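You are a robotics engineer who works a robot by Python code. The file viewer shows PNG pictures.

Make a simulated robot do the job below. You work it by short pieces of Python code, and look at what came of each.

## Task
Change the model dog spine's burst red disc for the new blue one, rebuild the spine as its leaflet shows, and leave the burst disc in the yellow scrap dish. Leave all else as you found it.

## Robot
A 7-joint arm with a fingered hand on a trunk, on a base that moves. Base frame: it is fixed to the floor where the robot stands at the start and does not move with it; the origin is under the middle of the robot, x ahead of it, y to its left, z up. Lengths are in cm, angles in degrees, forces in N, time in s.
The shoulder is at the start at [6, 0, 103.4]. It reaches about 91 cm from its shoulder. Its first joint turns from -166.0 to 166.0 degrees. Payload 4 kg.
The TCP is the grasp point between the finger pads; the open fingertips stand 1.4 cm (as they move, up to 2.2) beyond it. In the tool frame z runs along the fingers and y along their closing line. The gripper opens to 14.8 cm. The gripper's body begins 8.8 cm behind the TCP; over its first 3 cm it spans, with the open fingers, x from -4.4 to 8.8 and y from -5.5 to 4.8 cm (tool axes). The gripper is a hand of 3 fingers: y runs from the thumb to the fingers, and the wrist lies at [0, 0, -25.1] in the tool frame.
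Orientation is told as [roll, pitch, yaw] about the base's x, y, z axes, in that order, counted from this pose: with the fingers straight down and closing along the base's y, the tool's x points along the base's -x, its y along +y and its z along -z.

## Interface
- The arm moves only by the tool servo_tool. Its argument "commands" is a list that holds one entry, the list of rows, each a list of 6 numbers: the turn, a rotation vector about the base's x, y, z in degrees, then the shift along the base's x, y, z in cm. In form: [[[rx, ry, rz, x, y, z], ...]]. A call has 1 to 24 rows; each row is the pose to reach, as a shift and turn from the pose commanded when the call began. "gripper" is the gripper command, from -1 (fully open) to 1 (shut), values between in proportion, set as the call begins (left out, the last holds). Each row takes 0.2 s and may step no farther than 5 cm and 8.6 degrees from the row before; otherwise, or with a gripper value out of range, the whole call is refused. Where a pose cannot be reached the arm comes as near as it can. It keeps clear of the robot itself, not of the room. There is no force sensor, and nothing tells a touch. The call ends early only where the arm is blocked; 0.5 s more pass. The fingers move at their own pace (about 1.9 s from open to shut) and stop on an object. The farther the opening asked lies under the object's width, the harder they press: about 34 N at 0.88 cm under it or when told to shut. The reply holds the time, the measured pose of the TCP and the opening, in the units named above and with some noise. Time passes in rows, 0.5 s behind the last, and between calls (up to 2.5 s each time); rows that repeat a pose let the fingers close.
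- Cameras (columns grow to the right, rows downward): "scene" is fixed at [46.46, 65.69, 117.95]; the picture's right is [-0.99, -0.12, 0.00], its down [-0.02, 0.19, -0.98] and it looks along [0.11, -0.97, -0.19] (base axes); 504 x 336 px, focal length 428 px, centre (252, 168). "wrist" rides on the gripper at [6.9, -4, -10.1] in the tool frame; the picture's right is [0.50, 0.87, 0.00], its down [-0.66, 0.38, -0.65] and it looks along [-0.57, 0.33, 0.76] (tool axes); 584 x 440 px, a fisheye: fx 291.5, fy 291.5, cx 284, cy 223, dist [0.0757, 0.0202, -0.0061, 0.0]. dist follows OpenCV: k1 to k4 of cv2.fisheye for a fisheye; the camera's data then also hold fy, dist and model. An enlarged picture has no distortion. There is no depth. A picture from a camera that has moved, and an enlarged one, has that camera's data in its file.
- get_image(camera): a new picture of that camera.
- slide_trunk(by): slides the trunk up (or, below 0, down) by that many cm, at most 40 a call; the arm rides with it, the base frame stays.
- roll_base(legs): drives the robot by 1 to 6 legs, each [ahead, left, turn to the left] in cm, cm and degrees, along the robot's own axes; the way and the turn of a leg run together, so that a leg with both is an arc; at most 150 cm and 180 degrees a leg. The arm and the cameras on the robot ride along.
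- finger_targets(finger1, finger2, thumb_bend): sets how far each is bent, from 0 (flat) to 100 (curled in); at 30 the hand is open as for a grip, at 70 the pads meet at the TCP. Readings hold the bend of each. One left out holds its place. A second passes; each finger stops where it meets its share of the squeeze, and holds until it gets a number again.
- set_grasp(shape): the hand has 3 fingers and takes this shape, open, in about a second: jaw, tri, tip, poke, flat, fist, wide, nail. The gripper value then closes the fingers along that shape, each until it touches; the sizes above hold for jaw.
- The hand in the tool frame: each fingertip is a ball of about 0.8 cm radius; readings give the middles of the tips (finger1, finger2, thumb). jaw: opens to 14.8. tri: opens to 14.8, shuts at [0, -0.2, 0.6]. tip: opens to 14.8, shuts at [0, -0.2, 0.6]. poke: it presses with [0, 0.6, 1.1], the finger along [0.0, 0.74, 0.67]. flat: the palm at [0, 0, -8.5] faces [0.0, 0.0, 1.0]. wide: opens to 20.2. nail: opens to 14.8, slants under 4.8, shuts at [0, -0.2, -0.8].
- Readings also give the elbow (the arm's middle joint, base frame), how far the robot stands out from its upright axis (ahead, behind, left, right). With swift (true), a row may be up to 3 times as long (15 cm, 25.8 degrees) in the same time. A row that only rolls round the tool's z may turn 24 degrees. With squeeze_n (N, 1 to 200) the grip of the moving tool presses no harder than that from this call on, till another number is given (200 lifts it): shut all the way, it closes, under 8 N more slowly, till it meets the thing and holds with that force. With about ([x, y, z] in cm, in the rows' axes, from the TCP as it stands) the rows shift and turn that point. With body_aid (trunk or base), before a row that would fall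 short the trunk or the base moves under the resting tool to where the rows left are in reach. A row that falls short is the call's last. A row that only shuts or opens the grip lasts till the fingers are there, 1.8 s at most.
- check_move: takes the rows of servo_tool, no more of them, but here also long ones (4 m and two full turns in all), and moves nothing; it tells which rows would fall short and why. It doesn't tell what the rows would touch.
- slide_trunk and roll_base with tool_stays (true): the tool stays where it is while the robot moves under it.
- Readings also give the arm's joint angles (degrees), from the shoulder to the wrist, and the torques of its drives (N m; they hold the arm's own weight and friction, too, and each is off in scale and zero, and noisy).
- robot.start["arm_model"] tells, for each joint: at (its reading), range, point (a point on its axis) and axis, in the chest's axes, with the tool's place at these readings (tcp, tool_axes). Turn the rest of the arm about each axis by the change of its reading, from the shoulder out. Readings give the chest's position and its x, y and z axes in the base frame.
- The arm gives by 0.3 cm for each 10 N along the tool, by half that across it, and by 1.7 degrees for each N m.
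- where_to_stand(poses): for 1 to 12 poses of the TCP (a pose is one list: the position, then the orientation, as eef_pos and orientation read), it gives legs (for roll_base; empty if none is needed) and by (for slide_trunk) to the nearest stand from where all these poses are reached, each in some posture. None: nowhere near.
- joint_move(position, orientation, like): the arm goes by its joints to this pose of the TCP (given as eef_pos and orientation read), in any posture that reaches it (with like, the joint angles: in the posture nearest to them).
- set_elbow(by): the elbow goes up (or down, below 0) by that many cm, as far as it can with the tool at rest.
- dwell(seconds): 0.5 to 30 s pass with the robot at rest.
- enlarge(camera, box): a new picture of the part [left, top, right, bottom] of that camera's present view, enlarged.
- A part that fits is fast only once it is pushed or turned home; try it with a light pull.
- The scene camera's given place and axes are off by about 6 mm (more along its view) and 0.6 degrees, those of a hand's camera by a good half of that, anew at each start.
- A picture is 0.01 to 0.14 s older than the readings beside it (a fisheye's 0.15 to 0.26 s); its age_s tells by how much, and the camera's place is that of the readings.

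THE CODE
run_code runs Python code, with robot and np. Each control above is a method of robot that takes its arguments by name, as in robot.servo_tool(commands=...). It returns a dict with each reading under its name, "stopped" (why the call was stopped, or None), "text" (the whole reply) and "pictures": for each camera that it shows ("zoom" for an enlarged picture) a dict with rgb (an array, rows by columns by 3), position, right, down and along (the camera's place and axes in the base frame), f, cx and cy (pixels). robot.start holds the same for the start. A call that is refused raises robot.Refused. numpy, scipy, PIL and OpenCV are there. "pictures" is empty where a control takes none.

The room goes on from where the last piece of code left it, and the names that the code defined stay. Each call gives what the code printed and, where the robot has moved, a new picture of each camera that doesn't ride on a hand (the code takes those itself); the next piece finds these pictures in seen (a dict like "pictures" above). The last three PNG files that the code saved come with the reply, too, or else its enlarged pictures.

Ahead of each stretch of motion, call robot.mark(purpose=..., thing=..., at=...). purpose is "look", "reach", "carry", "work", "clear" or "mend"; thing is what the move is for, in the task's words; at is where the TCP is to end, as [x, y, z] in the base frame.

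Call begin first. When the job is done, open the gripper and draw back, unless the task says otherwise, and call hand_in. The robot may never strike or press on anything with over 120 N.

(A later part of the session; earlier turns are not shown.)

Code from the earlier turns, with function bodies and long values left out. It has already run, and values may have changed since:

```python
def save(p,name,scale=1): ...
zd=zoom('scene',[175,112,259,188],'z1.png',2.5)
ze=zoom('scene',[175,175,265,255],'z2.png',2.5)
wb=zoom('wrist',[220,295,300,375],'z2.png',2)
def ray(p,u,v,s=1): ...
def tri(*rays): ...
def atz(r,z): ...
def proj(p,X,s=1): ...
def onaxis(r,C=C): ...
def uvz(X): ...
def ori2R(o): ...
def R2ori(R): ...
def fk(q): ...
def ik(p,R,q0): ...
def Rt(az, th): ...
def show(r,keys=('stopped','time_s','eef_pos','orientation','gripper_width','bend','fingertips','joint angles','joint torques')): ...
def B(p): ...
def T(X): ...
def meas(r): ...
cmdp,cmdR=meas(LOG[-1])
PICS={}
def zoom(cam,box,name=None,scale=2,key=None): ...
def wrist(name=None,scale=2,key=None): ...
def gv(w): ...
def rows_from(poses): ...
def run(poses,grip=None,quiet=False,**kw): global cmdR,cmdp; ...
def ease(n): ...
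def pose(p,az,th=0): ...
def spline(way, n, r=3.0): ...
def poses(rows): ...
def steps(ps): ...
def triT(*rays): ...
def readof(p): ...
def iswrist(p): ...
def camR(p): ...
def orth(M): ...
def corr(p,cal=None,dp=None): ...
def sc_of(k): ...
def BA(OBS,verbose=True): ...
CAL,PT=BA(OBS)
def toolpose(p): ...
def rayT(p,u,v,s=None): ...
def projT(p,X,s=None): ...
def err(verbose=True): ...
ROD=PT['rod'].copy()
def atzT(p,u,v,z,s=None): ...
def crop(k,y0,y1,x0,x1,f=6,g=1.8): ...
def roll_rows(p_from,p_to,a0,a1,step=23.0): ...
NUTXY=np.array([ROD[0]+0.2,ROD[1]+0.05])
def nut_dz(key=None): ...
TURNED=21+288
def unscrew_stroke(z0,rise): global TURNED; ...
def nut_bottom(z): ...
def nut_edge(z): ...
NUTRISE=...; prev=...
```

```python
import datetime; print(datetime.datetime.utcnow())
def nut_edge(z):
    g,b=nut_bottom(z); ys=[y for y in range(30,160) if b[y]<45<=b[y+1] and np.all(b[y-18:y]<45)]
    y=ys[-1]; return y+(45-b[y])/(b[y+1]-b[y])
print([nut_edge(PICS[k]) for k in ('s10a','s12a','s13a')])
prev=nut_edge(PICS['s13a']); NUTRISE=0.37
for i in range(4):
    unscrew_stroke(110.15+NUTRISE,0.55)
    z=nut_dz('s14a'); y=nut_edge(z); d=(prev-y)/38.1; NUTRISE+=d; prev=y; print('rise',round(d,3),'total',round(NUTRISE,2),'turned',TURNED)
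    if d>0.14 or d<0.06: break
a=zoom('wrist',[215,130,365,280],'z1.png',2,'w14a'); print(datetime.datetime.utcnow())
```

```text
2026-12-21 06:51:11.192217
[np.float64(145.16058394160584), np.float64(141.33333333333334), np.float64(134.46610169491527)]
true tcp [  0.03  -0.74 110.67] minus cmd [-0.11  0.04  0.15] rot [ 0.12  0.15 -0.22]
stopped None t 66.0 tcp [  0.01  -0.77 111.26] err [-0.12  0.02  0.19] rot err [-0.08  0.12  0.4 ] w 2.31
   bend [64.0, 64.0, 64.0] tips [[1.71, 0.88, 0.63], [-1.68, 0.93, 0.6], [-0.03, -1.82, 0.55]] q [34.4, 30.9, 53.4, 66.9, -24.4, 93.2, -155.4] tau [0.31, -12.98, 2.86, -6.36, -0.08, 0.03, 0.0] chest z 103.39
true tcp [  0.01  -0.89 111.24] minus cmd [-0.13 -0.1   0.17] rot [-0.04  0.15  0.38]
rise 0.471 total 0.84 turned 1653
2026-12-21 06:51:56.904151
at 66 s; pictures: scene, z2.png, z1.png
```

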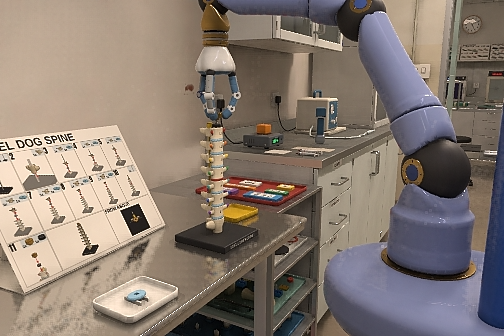

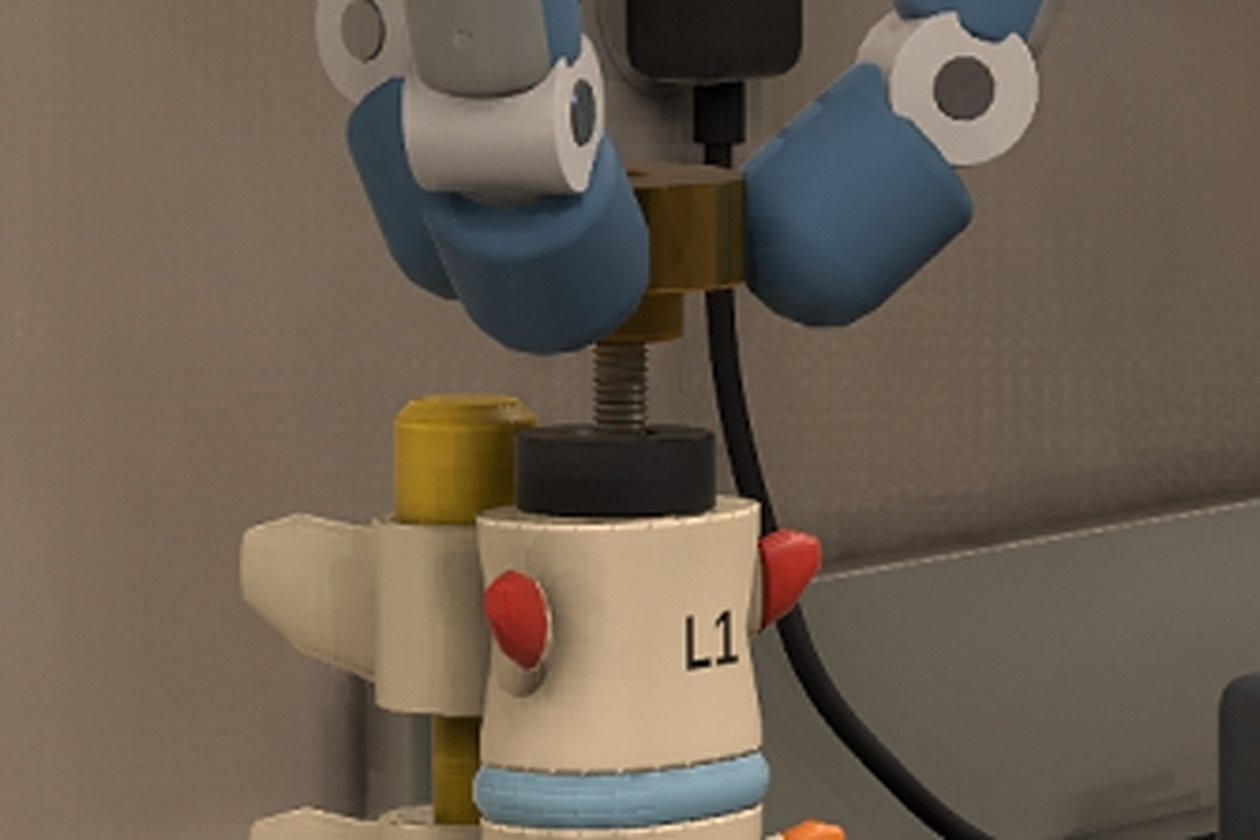

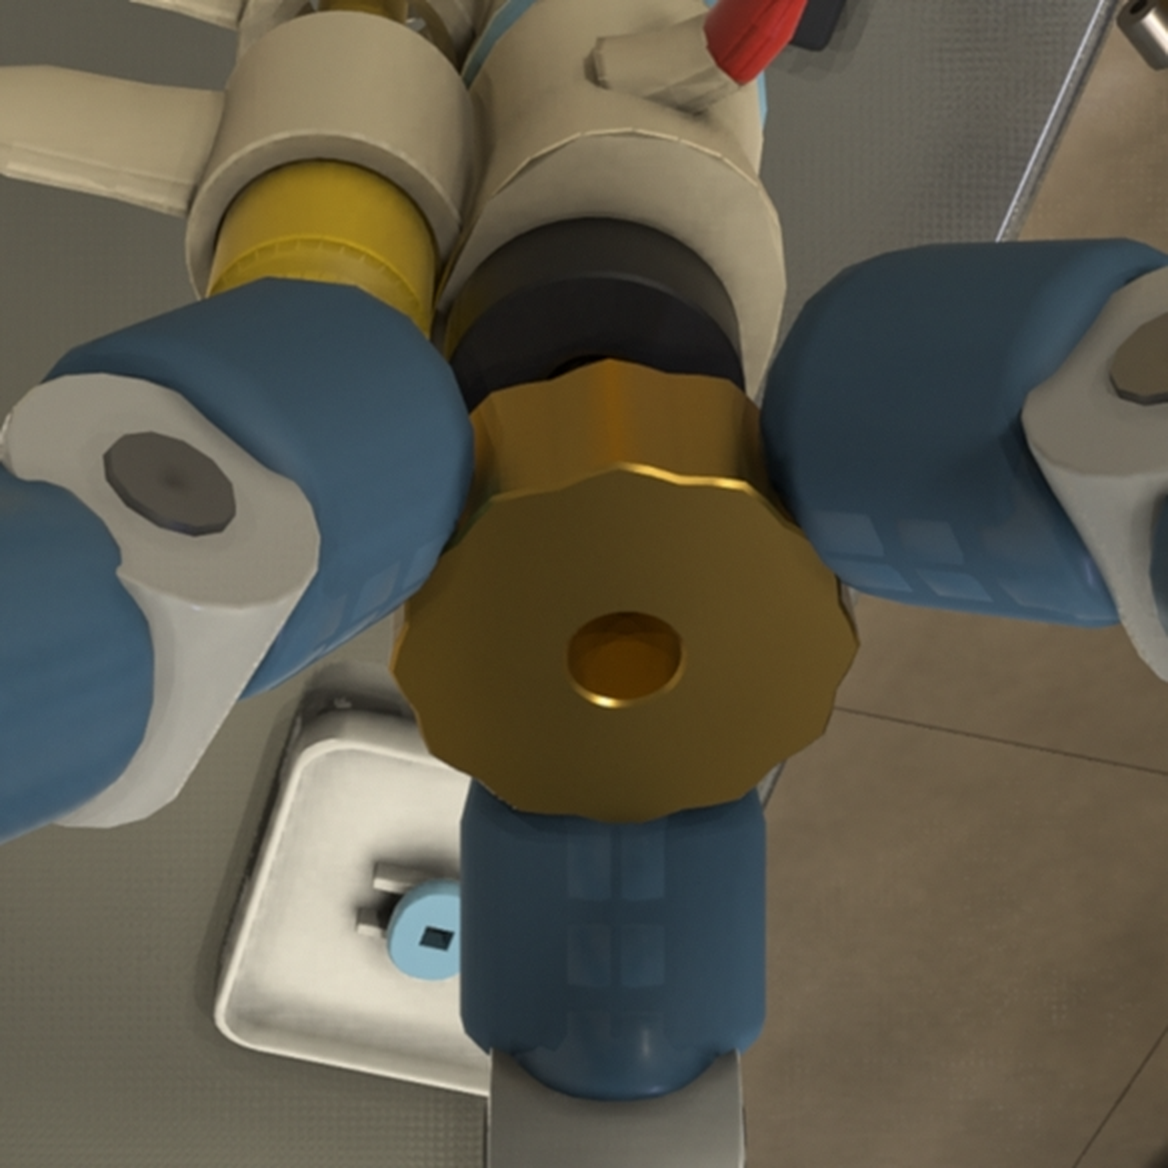

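```python
def triC(*obs):
    x,e=tri(*[rayT(PICS[k],u,v) for k,u,v in obs]); return x,e
print('stand bottoms',triC(('ze',680,830),('wa',955,572)),triC(('ze',1033,630),('wa',498,272)))
for u,v in [(680,762),(680,830)]: 
    o,d=rayT(ze,u,v); t=((PT['nl'][:2]-o[:2])@d[:2])/(d[:2]@d[:2]); print('nl',o+t*d)
ZT=80.03
print('table corner',atzT(PICS['w2b'],432,1100,ZT),'front',atzT(PICS['w2b'],5,95,ZT),'right',atzT(PICS['w2b'],750,995,ZT))
print('front edge near white dish',atzT(wb,600,180,ZT),atzT(wb,400,0,ZT),atzT(wb,760,285,ZT))
print('yellow rim',[atzT(PICS['w2b'],u,v,ZT+1.5) for u,v in [(690,640),(1000,540),(722,925)]])
def onrod(p,u,v,C=None):
    C=ROD if C is None else C
    o,d=rayT(p,u,v); t=((C[:2]-o[:2])@d[:2])/(d[:2]@d[:2]); return o+t*d
for n,(u,v) in dict(nuttop=(624,47),nutbot=(624,103),spacertop=(625,131),L1top=(624,170),L1bot=(626,294),L2top=(626,322),L2bot=(627,441),L3top=(627,469),L3bot=(628,586),L4top=(628,614),L4bot=(629,730),L5top=(629,757)).items():
    print(n,onrod(zd,u,v))
print('front silhouettes')
for n,(u,v) in dict(spacertop=(625,133),spacerbot=(625,173),L1top=(625,175),L1bot=(626,298),L2top=(626,327),L2bot=(627,446),L3top=(627,475),L3bot=(628,592),L4top=(628,621),L4bot=(629,737),L5top=(629,766)).items():
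    rr=1.05 if 'spacer' in n else 1.5
    print(n,onrod(zd,u,v,ROD+rr*np.array([-0.591,0.806,0])))
```

```text
stand bottoms (array([-7.26,  6.52, 80.09]), array([0.01, 0.01])) (array([-7.4 , -8.22, 80.15]), array([0.06, 0.06]))
nl [-7.32  6.58 81.69]
nl [-7.31  6.59 80.14]
table corner [-11.09 -28.41  80.03] front [-12.86   7.3   80.03] right [  2.7  -27.95  80.03]
front edge near white dish [-13.6   21.72  80.03] [-14.3   15.25  80.03] [-13.83  26.33  80.03]
yellow rim [array([  2.26, -12.74,  81.53]), array([ 11.92, -13.18,  81.53]), array([  1.81, -23.5 ,  81.53])]
nuttop [ -0.02  -0.8  110.39]
nutbot [ -0.01  -0.79 109.2 ]
spacertop [ -0.02  -0.8  108.6 ]
L1top [  0.    -0.78 107.77]
L1bot [ -0.01  -0.79 105.1 ]
L2top [ -0.01  -0.79 104.49]
L2bot [ -0.    -0.79 101.89]
L3top [  0.    -0.78 101.28]
L3bot [ 0.   -0.78 98.7 ]
L4top [ 0.01 -0.78 98.07]
L4bot [ 0.01 -0.78 95.48]
L5top [ 0.01 -0.77 94.87]
front silhouettes
spacertop [ -0.64   0.05 108.66]
spacerbot [ -0.63   0.06 107.81]
L1top [ -0.89   0.42 107.82]
L1bot [ -0.89   0.42 105.2 ]
L2top [ -0.88   0.43 104.59]
L2bot [ -0.88   0.43 102.03]
L3top [ -0.88   0.43 101.4 ]
L3bot [-0.88  0.43 98.85]
L4top [-0.87  0.44 98.22]
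L4bot [-0.87  0.44 95.66]
L5top [-0.86  0.44 95.02]
at 66 s; pictures: none, as the robot has not moved
```

```python
ZT=80.1; AZ0=-0.8
def cur():
    R=cmdR; th=np.degrees(np.arctan2(R[2,1],-R[2,2])); az=np.degrees(np.arctan2(R[1,0],R[0,0]))-90
    return az,th
def go(way,n,az_start,r=3.0,**kw):
    ps=poses(spline([[*cmdp,az_start,cur()[1]]]+way,n,r=r)); st=steps(ps)
    assert st[0]<=5 and st[1]<=8.6,st
    print('steps',st); return run(ps,**kw)
PN=np.array([-4.5,-21.5])
robot.mark(purpose='carry',thing='brass nut to a free spot on the table',at=list(B([*PN,81.9])))
ps=[pose(cmdp+[0,0,h],168) for h in (0.3,0.9,1.7)]
ps+=poses(spline([[*ps[-1][0],168,0],[0.1,-0.8,115,168,0],[-3,-13,112,150,0],[*PN,96,120,0],[*PN,82.7,120,0]],19,r=[1.5,6,8]))
print(steps(ps)); r=run(ps); e,_=err()
a=zoom('wrist',[215,130,365,280],'z1.png',2,'w15a')
b=zoom('scene',[235,180,319,236],'z2.png',2.5,'s15a')
```

```text
(np.float64(3.04), np.float64(4.99))
stopped None t 70.8 tcp [ -4.58 -21.45  82.59] err [-0.08  0.05 -0.11] rot err [-0.22 -0.01  0.  ] w 2.3
   bend [64.0, 64.0, 64.0] tips [[1.71, 0.88, 0.63], [-1.68, 0.93, 0.6], [-0.03, -1.82, 0.55]] q [50.4, 43.8, 32.8, 93.8, -29.2, 51.0, -126.4] tau [0.29, -16.55, 3.09, -4.97, -0.05, -0.09, 0.02] chest z 103.37
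true tcp [ -4.5 -21.6  82.7] minus cmd [ 0.  -0.1  0. ] rot [-0.25 -0.04 -0.05]
at 71 s; pictures: scene, z1.png, z2.png
```

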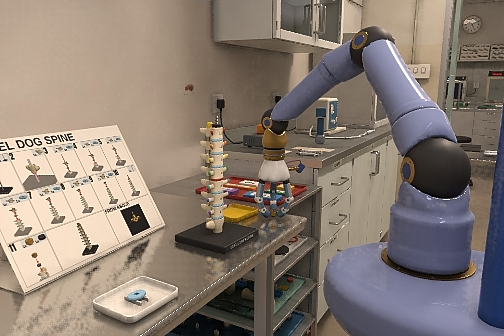

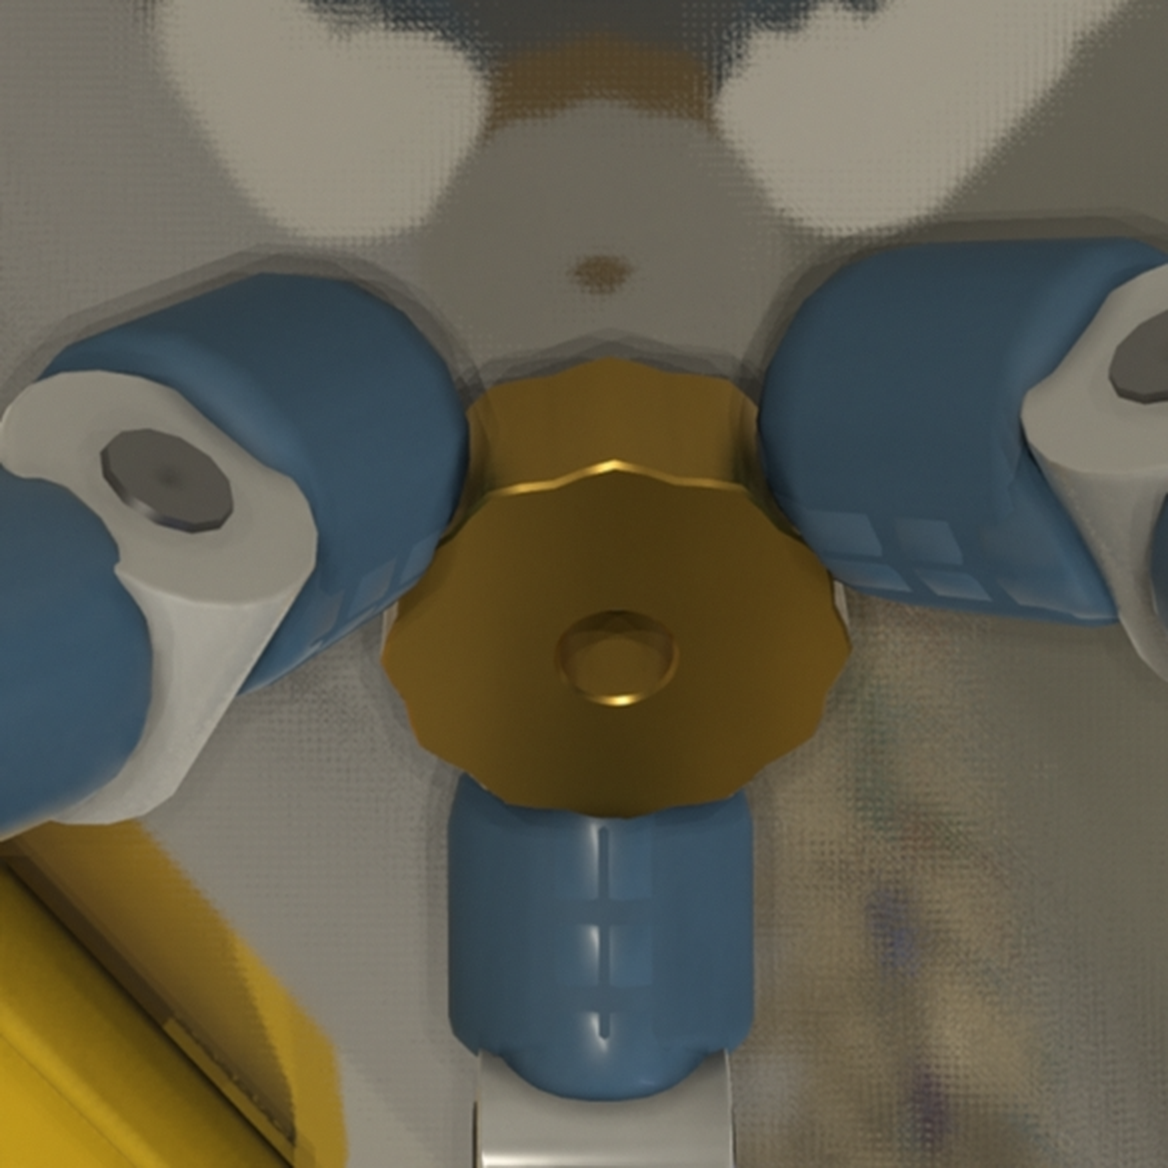

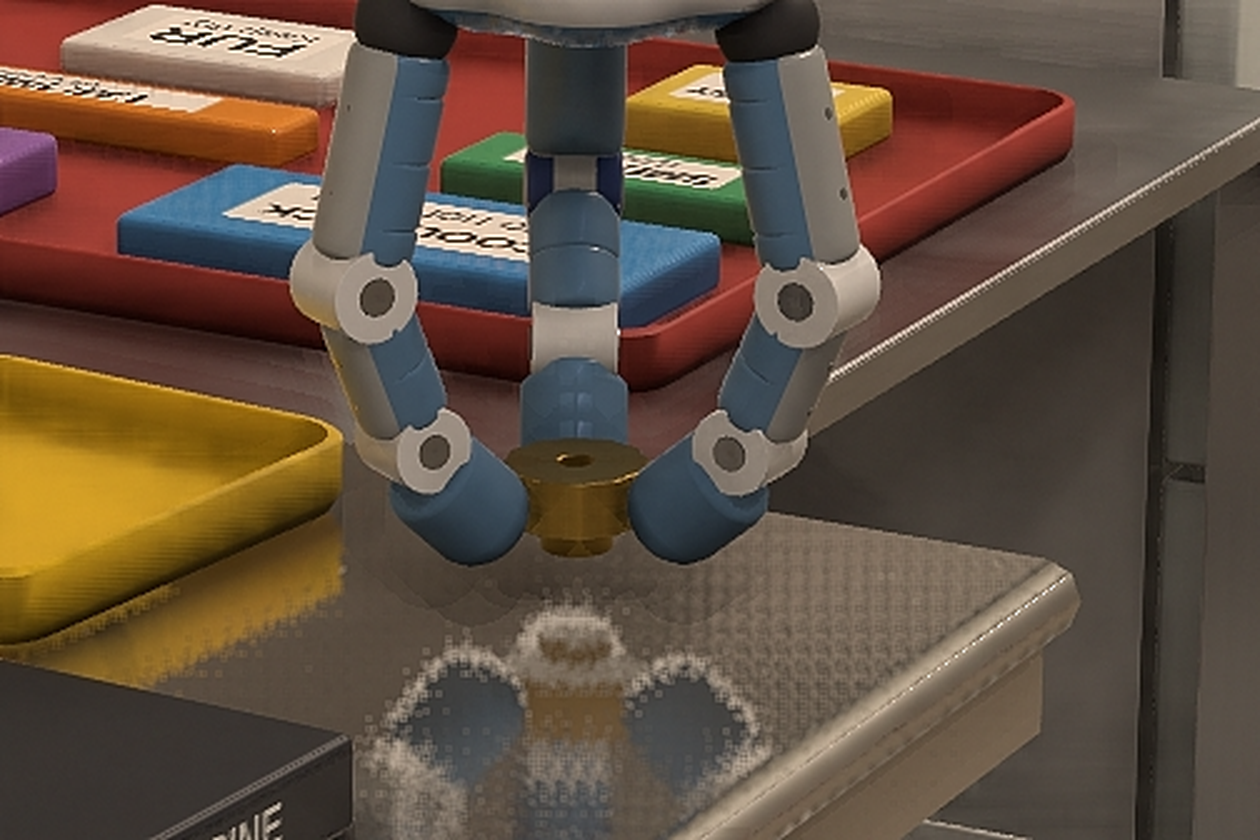

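```python
p=cmdp.copy()
r=run([pose(p-[0,0,h],120) for h in (0.4,0.7,0.9,0.95)]); e,_=err()
a=zoom('wrist',[215,130,365,280],'z1.png',2,'w16a')
b=zoom('scene',[250,195,306,232],'z2.png',2.5,'s16a')
```

```text
stopped None t 72.0 tcp [ -4.59 -21.41  81.84] err [-0.09  0.09  0.09] rot err [-0.26 -0.15  0.  ] w 2.3
   bend [64.0, 64.0, 64.0] tips [[1.71, 0.88, 0.63], [-1.68, 0.93, 0.6], [-0.03, -1.82, 0.55]] q [50.2, 44.4, 32.4, 94.3, -29.7, 49.9, -126.0] tau [0.7, -15.81, 3.09, -5.1, -0.01, -0.08, -0.04] chest z 103.37
true tcp [ -4.72 -21.55  81.86] minus cmd [-0.22 -0.05  0.11] rot [-0.3   0.03 -0.02]
at 72 s; pictures: scene, z1.png, z2.png
```

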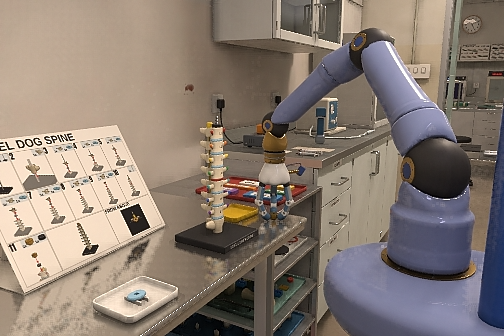

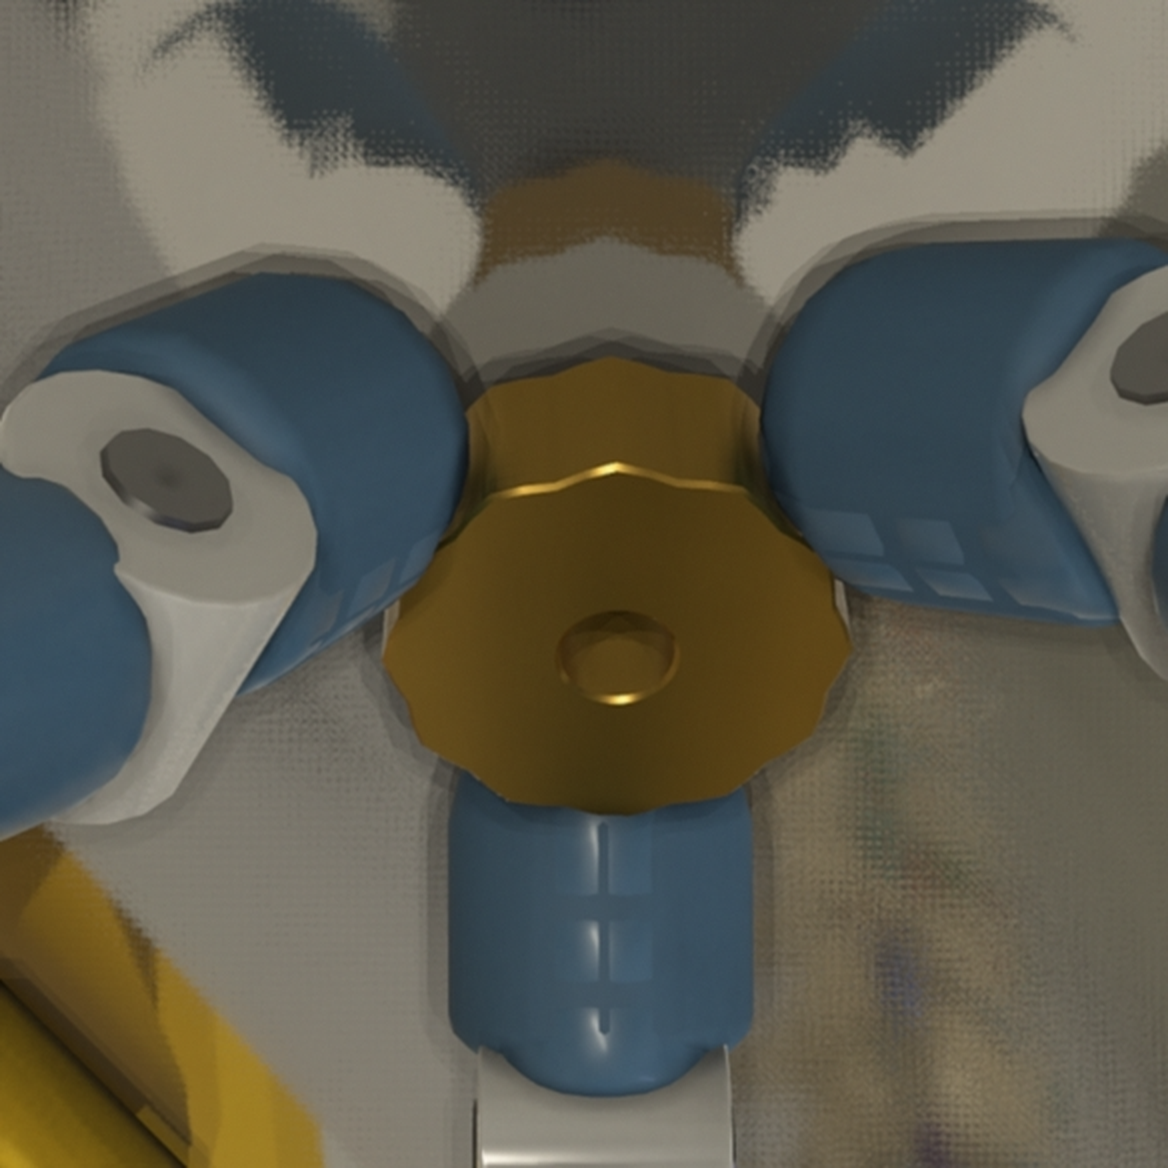

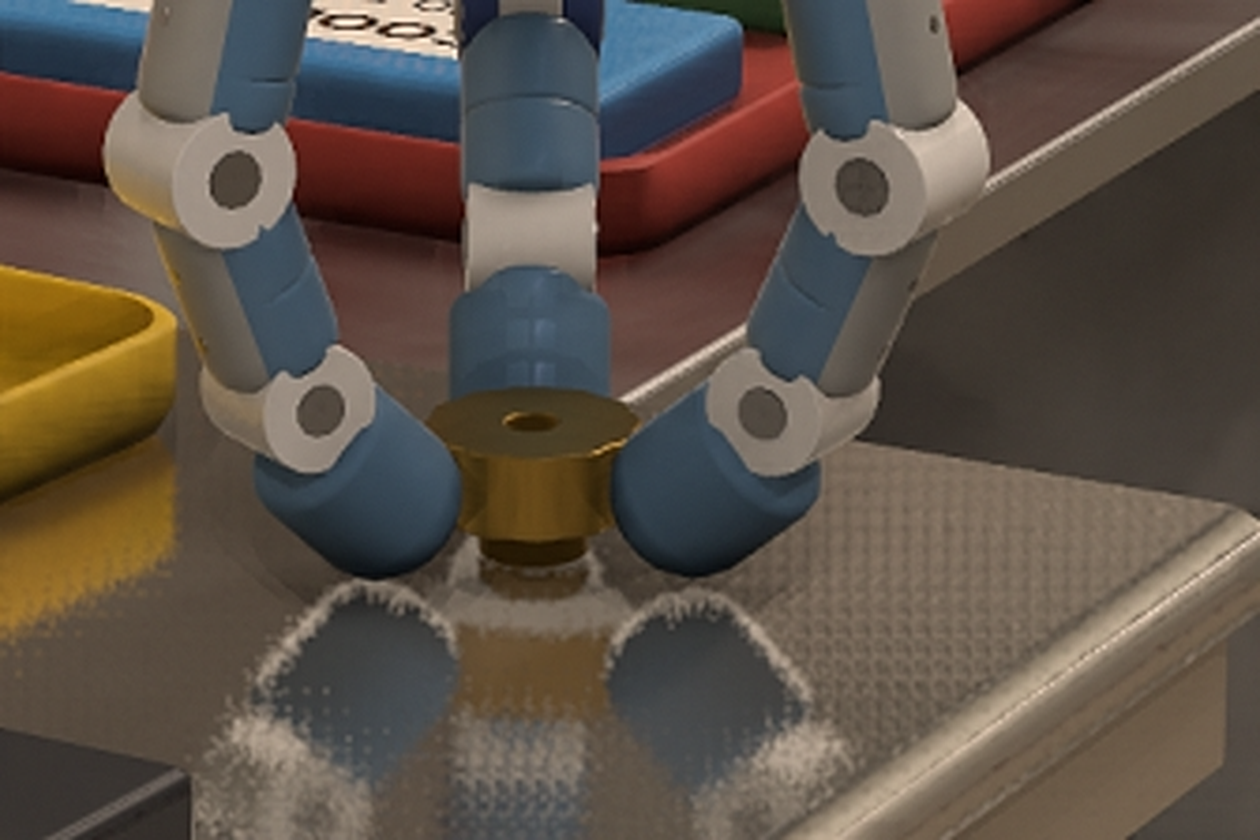

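```python
NUT_CMD=cmdp.copy(); NUT_TRUE=np.array([-4.62,-21.52,81.85])
robot.mark(purpose='clear',thing='brass nut',at=list(B([*PN,86])))
p=cmdp.copy()
r=run([pose(p-[0,0,0.05],120)]*3+[pose(p+[0,0,h],120) for h in (0.8,2.5,4.5)],grip=gv(3.9),quiet=True)
a=zoom('wrist',[215,90,365,240],'z3.png',2,'w17a')
robot.mark(purpose='reach',thing='black spacer',at=list(B([ROD[0],ROD[1],109.25])))
r=go([[*PN,103,90,0],[-3,-12,116,40,0],[0.1,-0.8,116,0,0],[0.1,-0.8,112.2,0,0]],22,120,r=[8,6,2.5]); e,_=err()
a=zoom('wrist',[215,110,365,260],'z1.png',2,'w18a')
b=zoom('scene',[182,100,252,147],'z2.png',2.5,'s18a')
```

```text
steps (np.float64(2.76), np.float64(8.4))
stopped None t 79.8 tcp [  0.08  -0.72 112.34] err [-0.02  0.08  0.14] rot err [-0.2  0.1  0.1] w 3.87
   bend [60.0, 60.0, 59.0] tips [[2.37, 1.28, 0.58], [-2.42, 1.39, 0.59], [-0.03, -2.68, 0.57]] q [15.6, 24.9, 20.3, 64.1, -8.5, 92.5, 2.2] tau [0.27, -13.33, 1.2, -6.64, 0.04, 0.06, -0.03] chest z 103.37
true tcp [  0.07  -0.89 112.37] minus cmd [-0.03 -0.09  0.17] rot [-0.03  0.11  0.08]
at 80 s; pictures: scene, z3.png, z1.png, z2.png
```

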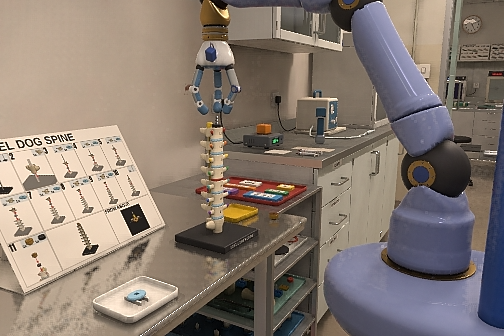

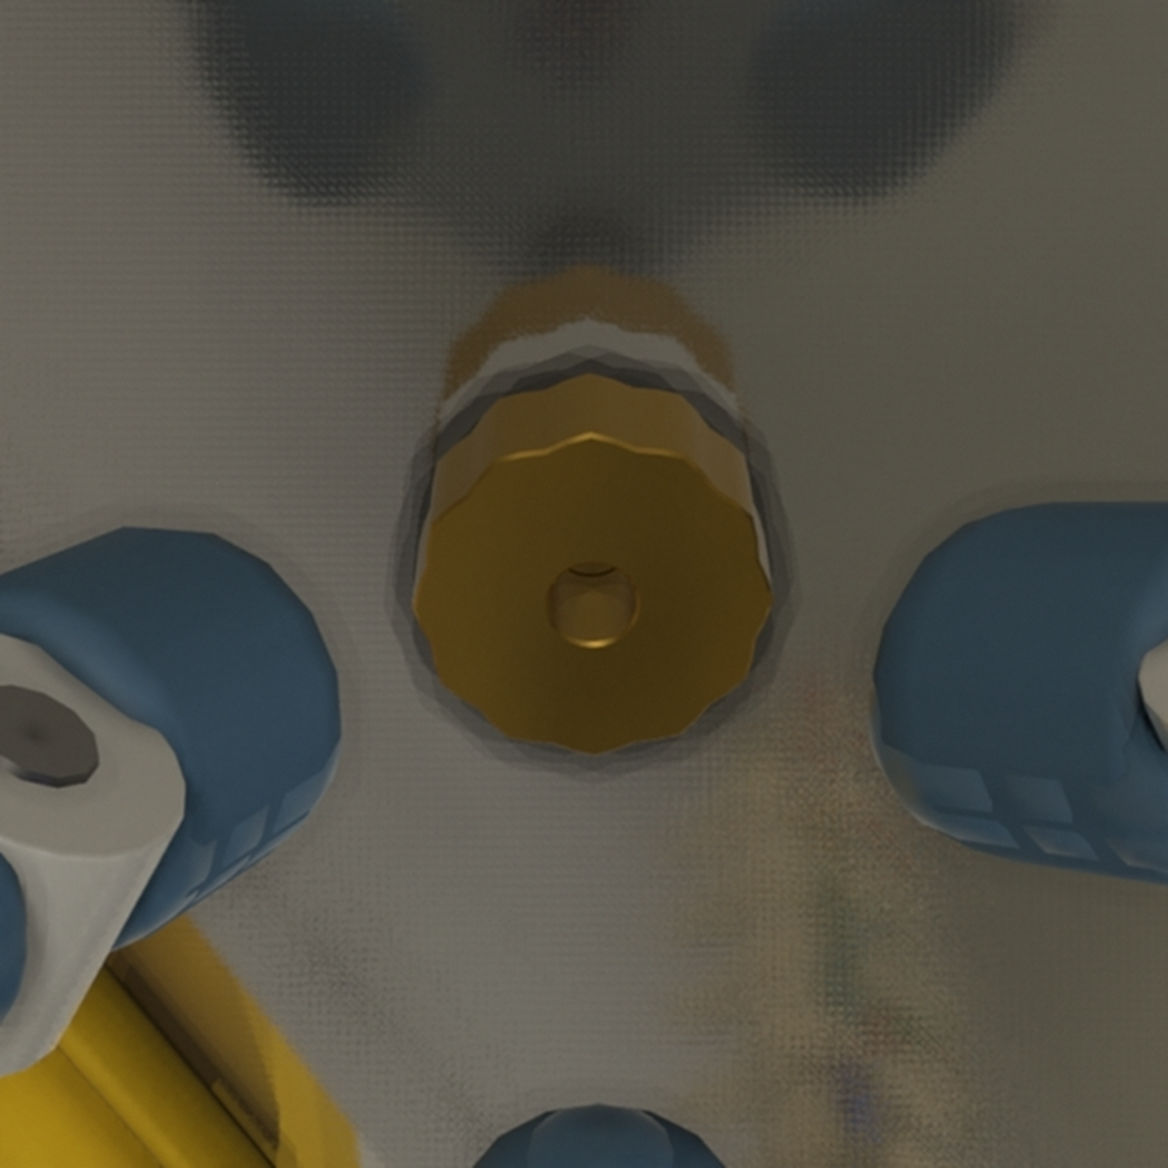

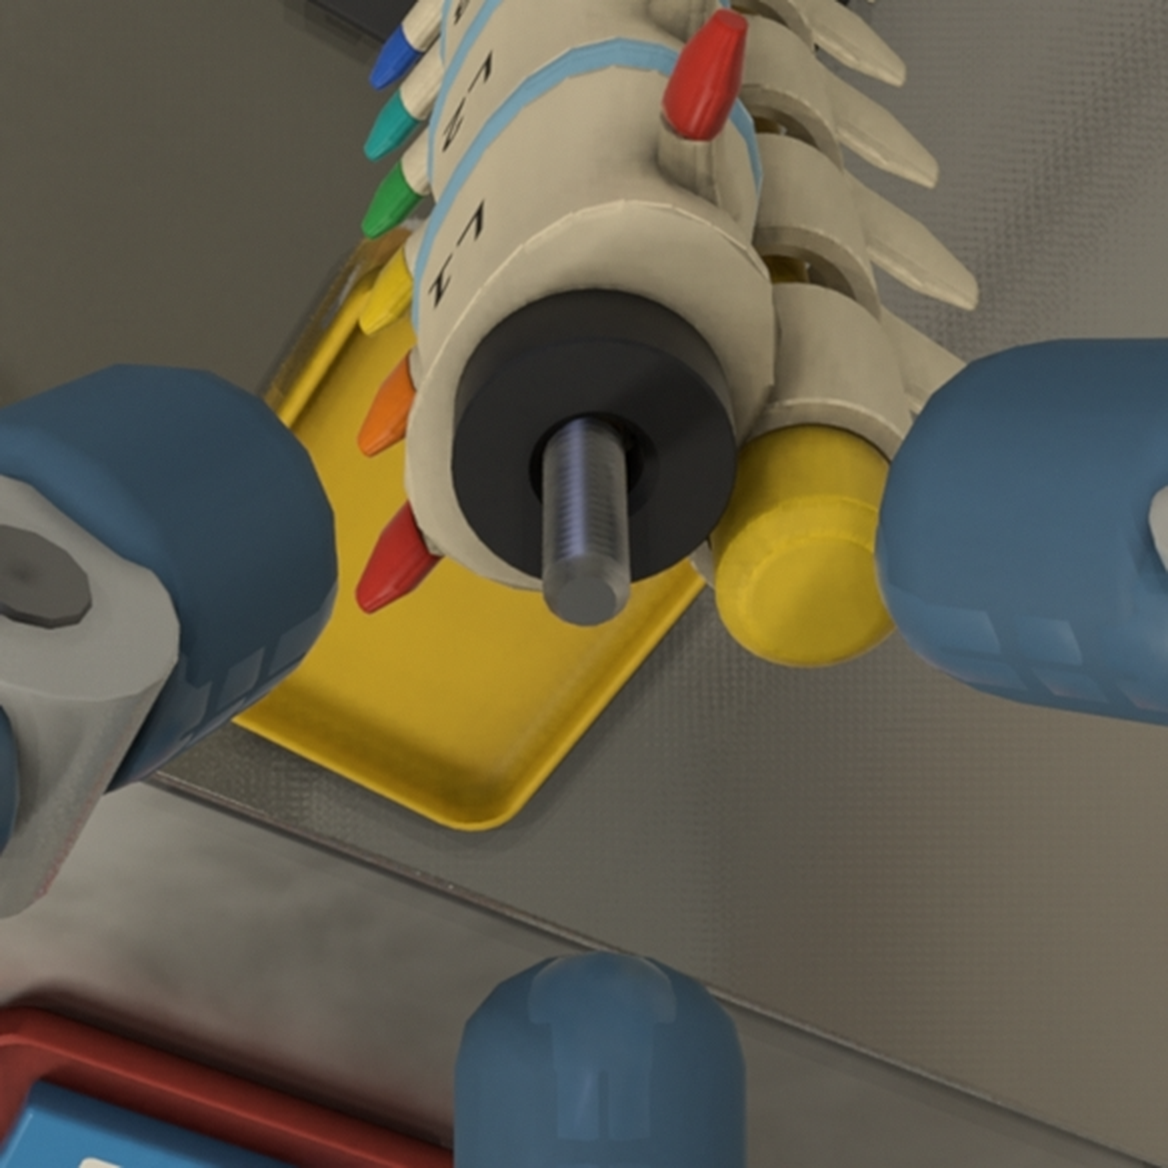

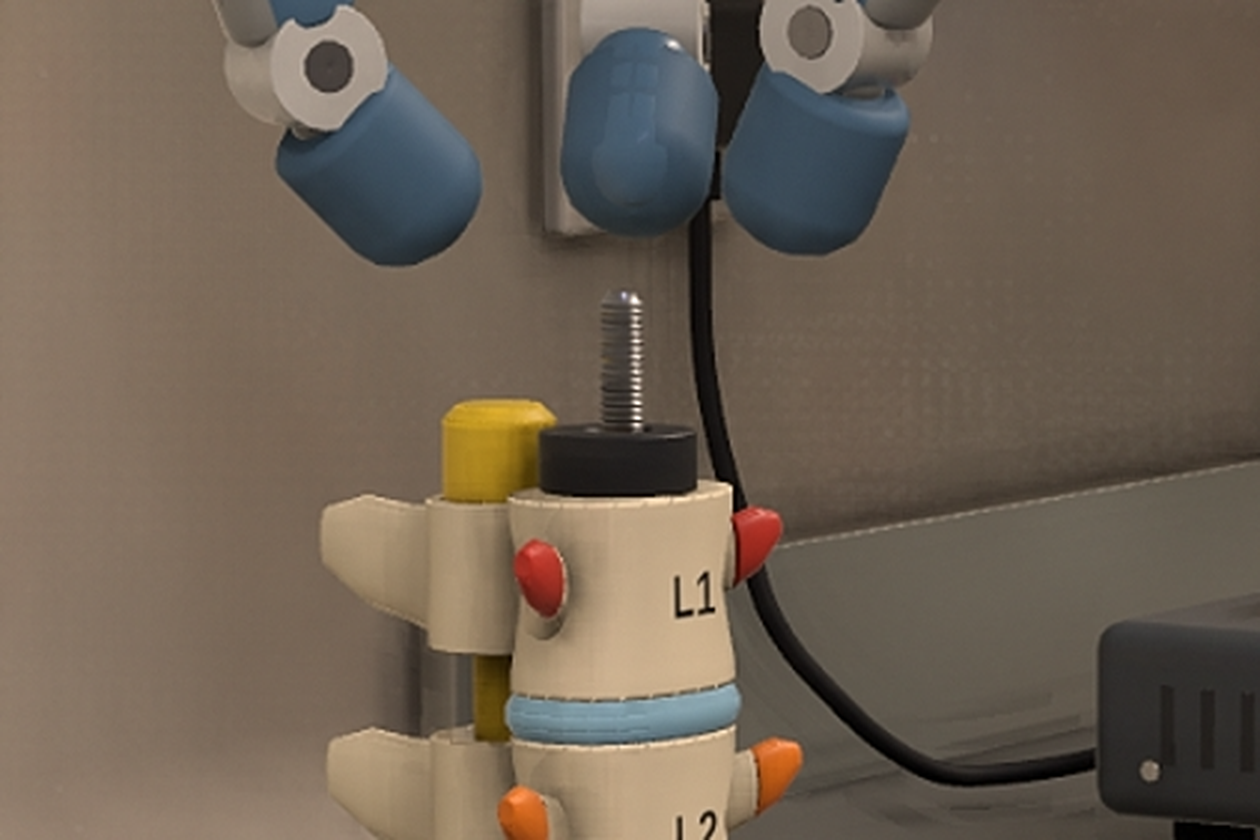

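```python
def raytool(p,u,v,s=2):
    o,d=rayT(p,u,v,s); tp,tR=toolpose(p); return tR.T@(o-tp),tR.T@d
for k,c,l,rr in [('w15a',(617,657),(383,655),(851,648)),('w5a',(608,623),(380,625),(838,617)),('w9a',(611,632),(377,645),(847,614))]:
    for zz in (0,0.3):
        a_,b_=atz(raytool(PICS[k],*l),zz),atz(raytool(PICS[k],*rr),zz); print(k,zz,atz(raytool(PICS[k],*c),zz),np.linalg.norm(a_-b_).round(3))
print('rod tip',triC(('w18a',584,600),('s18a',623,291)), atzT(PICS['w18a'],584,600,110.35))
print('spacer',atzT(PICS['w18a'],593,460,108.63),'cord',atzT(PICS['w18a'],812,592,108.8))
print('nut',atzT(PICS['w17a'],593,605,81.8))
for k,c in [('w2a',(586,686)),('w3a',(610,697)),('w4a',(598,651)),('w5a',(608,626)),('w6a',(616,622)),('w8a',(622,657)),('w9a',(610,627)),('w10a',(623,636)),('w11a',(619,620)),('w18a',(584,600))]:
    print(k,atzT(PICS[k],*c,110.35))
```

```text
w15a 0 [0.02 0.05 0.  ] 2.781
w15a 0.3 [-0.18  0.19  0.3 ] 2.865
w5a 0 [ 0.22 -0.13  0.  ] 2.69
w5a 0.3 [0.02 0.   0.3 ] 2.771
w9a 0 [ 0.17 -0.08  0.  ] 2.776
w9a 0.3 [-0.03  0.05  0.3 ] 2.859
rod tip (array([ -0.13,  -0.74, 110.39]), array([0.02, 0.02])) [ -0.13  -0.77 110.35]
spacer [ -0.09  -0.67 108.63] cord [  1.85  -0.73 108.8 ]
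nut [ -4.73 -21.56  81.8 ]
w2a [ -0.06  -0.85 110.35]
w3a [ -0.05  -0.82 110.35]
w4a [  0.02  -0.82 110.35]
w5a [  0.06  -0.91 110.35]
w6a [ -0.15  -0.75 110.35]
w8a [ -0.15  -0.85 110.35]
w9a [ -0.15  -0.86 110.35]
w10a [ -0.18  -0.78 110.35]
w11a [ -0.11  -0.85 110.35]
w18a [ -0.13  -0.77 110.35]
at 80 s; pictures: none, as the robot has not moved
```

```python
ROD=np.array([-0.09,-0.82,110.37])
g=np.array([-0.09,-0.67,109.1])
r=go([[g[0],g[1],111,0,0],[*g,0,0]],5,0,r=0.5,grip=gv(3.4)); e,_=err()
b=zoom('scene',[182,100,252,147],'z3.png',2.5,'s19a')
r=run([pose(g,0)]*5,grip=1,squeeze_n=6); err()
a=zoom('wrist',[215,130,365,280],'z1.png',2,'w20a')
b=zoom('scene',[182,100,252,147],'z2.png',2.5,'s20a')
```

```text
steps (np.float64(0.83), 0)
stopped None t 81.1 tcp [ -0.22  -0.88 109.17] err [-0.13 -0.21  0.07] rot err [-0.2  0.1  0.1] w 3.47
   bend [61.0, 61.0, 61.0] tips [[2.19, 1.35, 0.62], [-2.09, 1.28, 0.6], [0.03, -2.51, 0.56]] q [16.4, 23.6, 20.0, 71.6, -8.0, 86.2, 2.2] tau [0.66, -13.85, 1.19, -6.61, 0.11, 0.02, -0.06] chest z 103.37
true tcp [ -0.32  -0.95 109.24] minus cmd [-0.23 -0.28  0.14] rot [-0.23  0.06  0.07]
stopped None t 82.9 tcp [ -0.22  -0.74 109.23] err [-0.13 -0.07  0.13] rot err [-0.2  0.1  0.1] w 1.63
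   bend [66.0, 66.0, 66.0] tips [[1.29, 0.74, 0.61], [-1.53, 0.81, 0.5], [-0.01, -1.36, 0.5]] q [16.4, 23.6, 20.0, 71.5, -8.0, 86.3, 2.2] tau [0.67, -13.43, 0.99, -6.18, -0.08, 0.01, -0.03] chest z 103.37
true tcp [ -0.26  -0.97 109.33] minus cmd [-0.17 -0.3   0.23] rot [-0.16  0.02  0.07]
at 83 s; pictures: scene, z3.png, z1.png, z2.png
```

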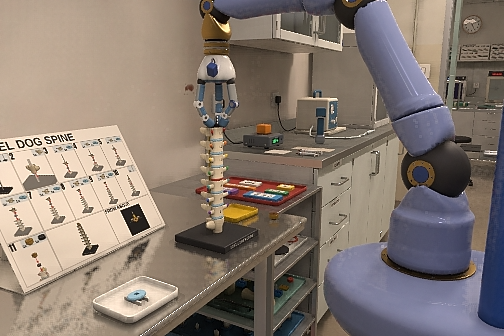

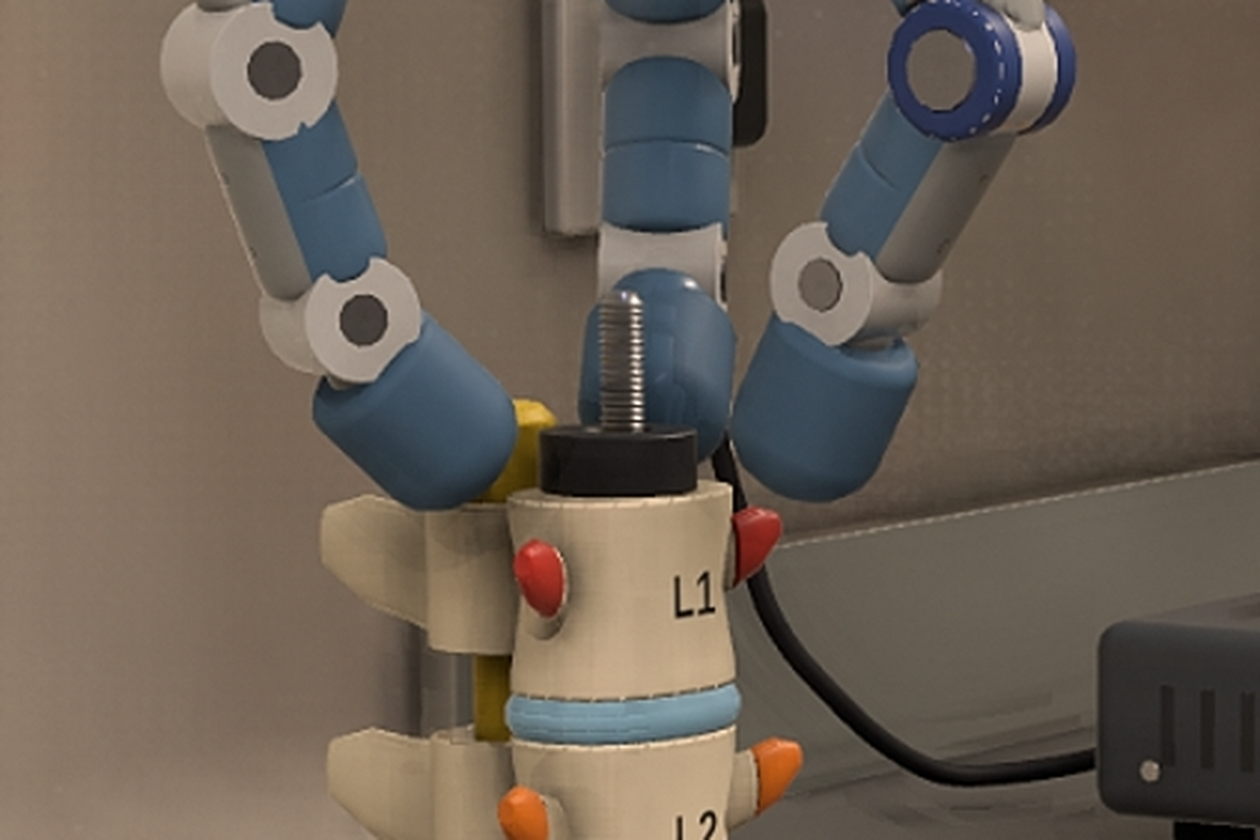

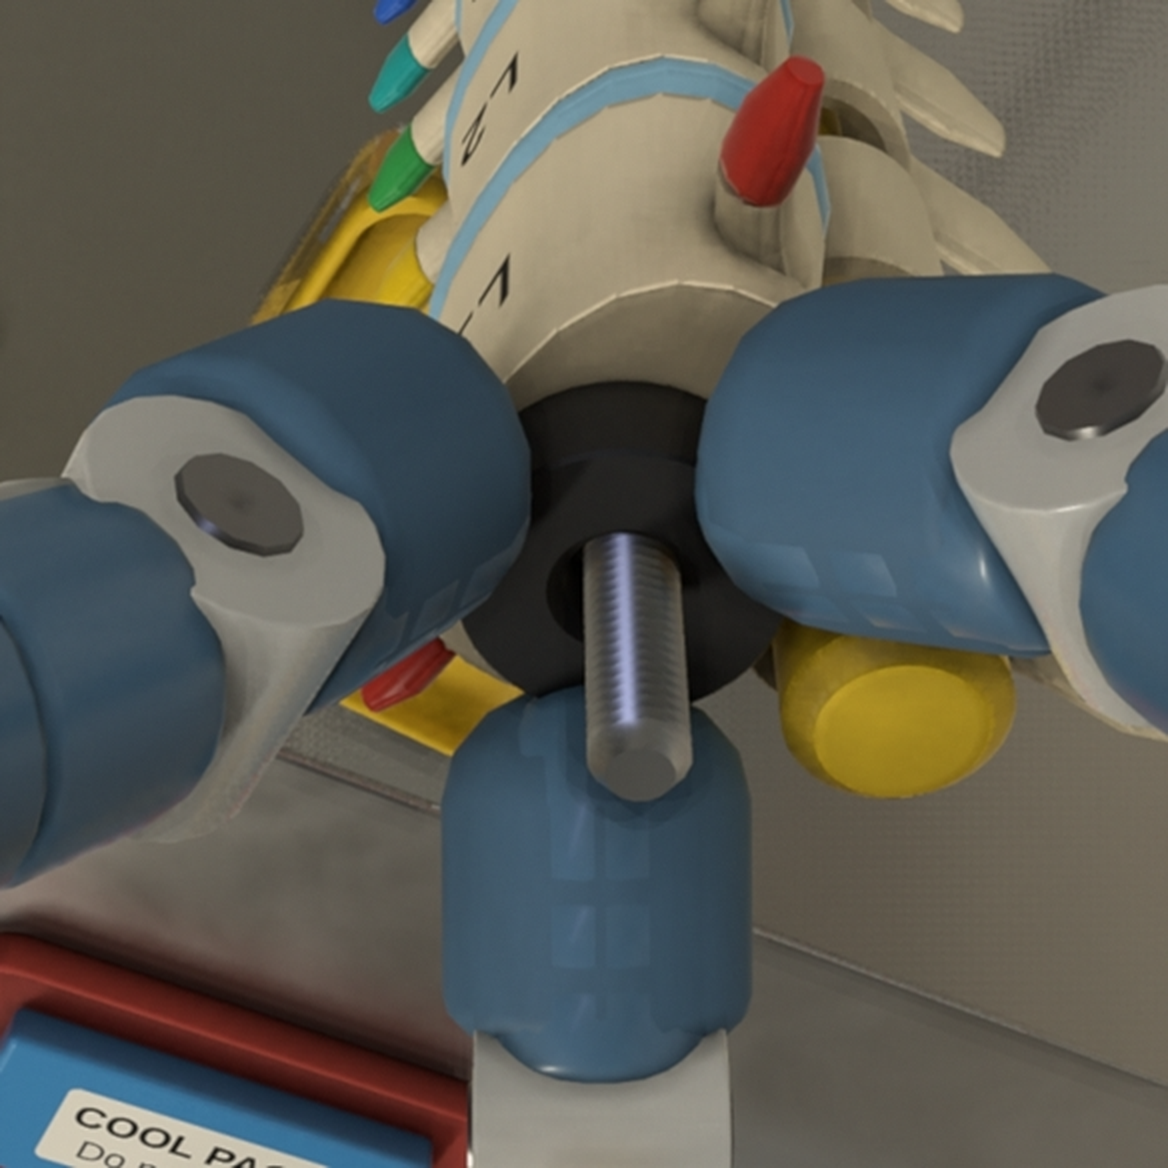

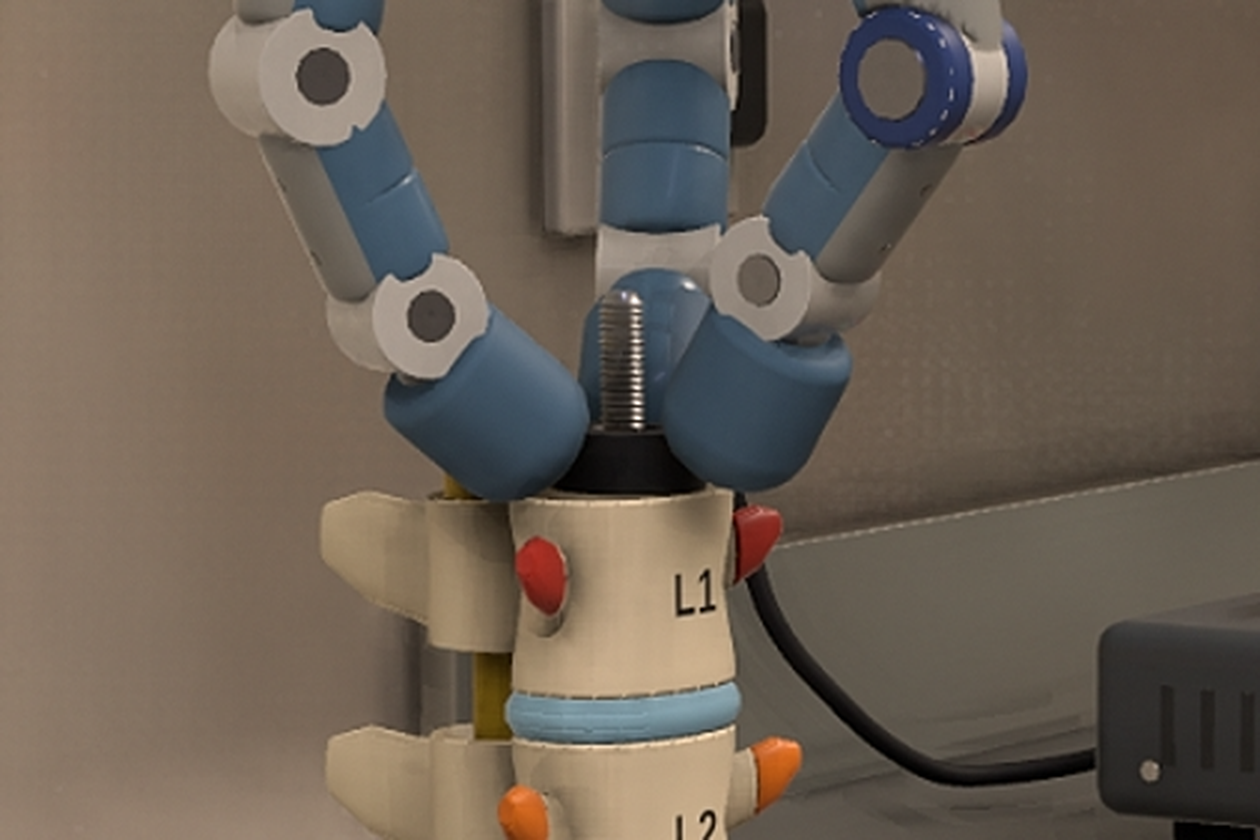

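```python
PS=np.array([-4.5,-15.0])
robot.mark(purpose='carry',thing='black spacer to a free spot on the table',at=list(B([*PS,81.5])))
p=cmdp+[0.08,0.1,0]
r=run([pose(p+[0,0,h],0) for h in (0.2,0.6,1.2,2.0,2.8,3.4,3.8)]); err()
a=zoom('wrist',[215,130,365,280],'z1.png',2,'w21a')
b=zoom('scene',[182,95,252,142],'z2.png',2.5,'s21a')
```

```text
stopped None t 84.8 tcp [ -0.1   -0.53 112.95] err [-0.09  0.04  0.05] rot err [-0.2  0.1  0.1] w 0.0
   bend [69.0, 69.0, 70.0] tips [[0.7, 0.3, 0.74], [-0.76, 0.42, 0.73], [-0.03, -0.71, 0.66]] q [15.2, 24.7, 19.9, 63.2, -8.3, 93.5, 2.2] tau [0.42, -13.31, 1.18, -6.17, 0.04, -0.01, -0.03] chest z 103.37
true tcp [ -0.17  -0.82 113.09] minus cmd [-0.16 -0.25  0.19] rot [-0.06  0.15  0.07]
at 85 s; pictures: scene, z1.png, z2.png
```

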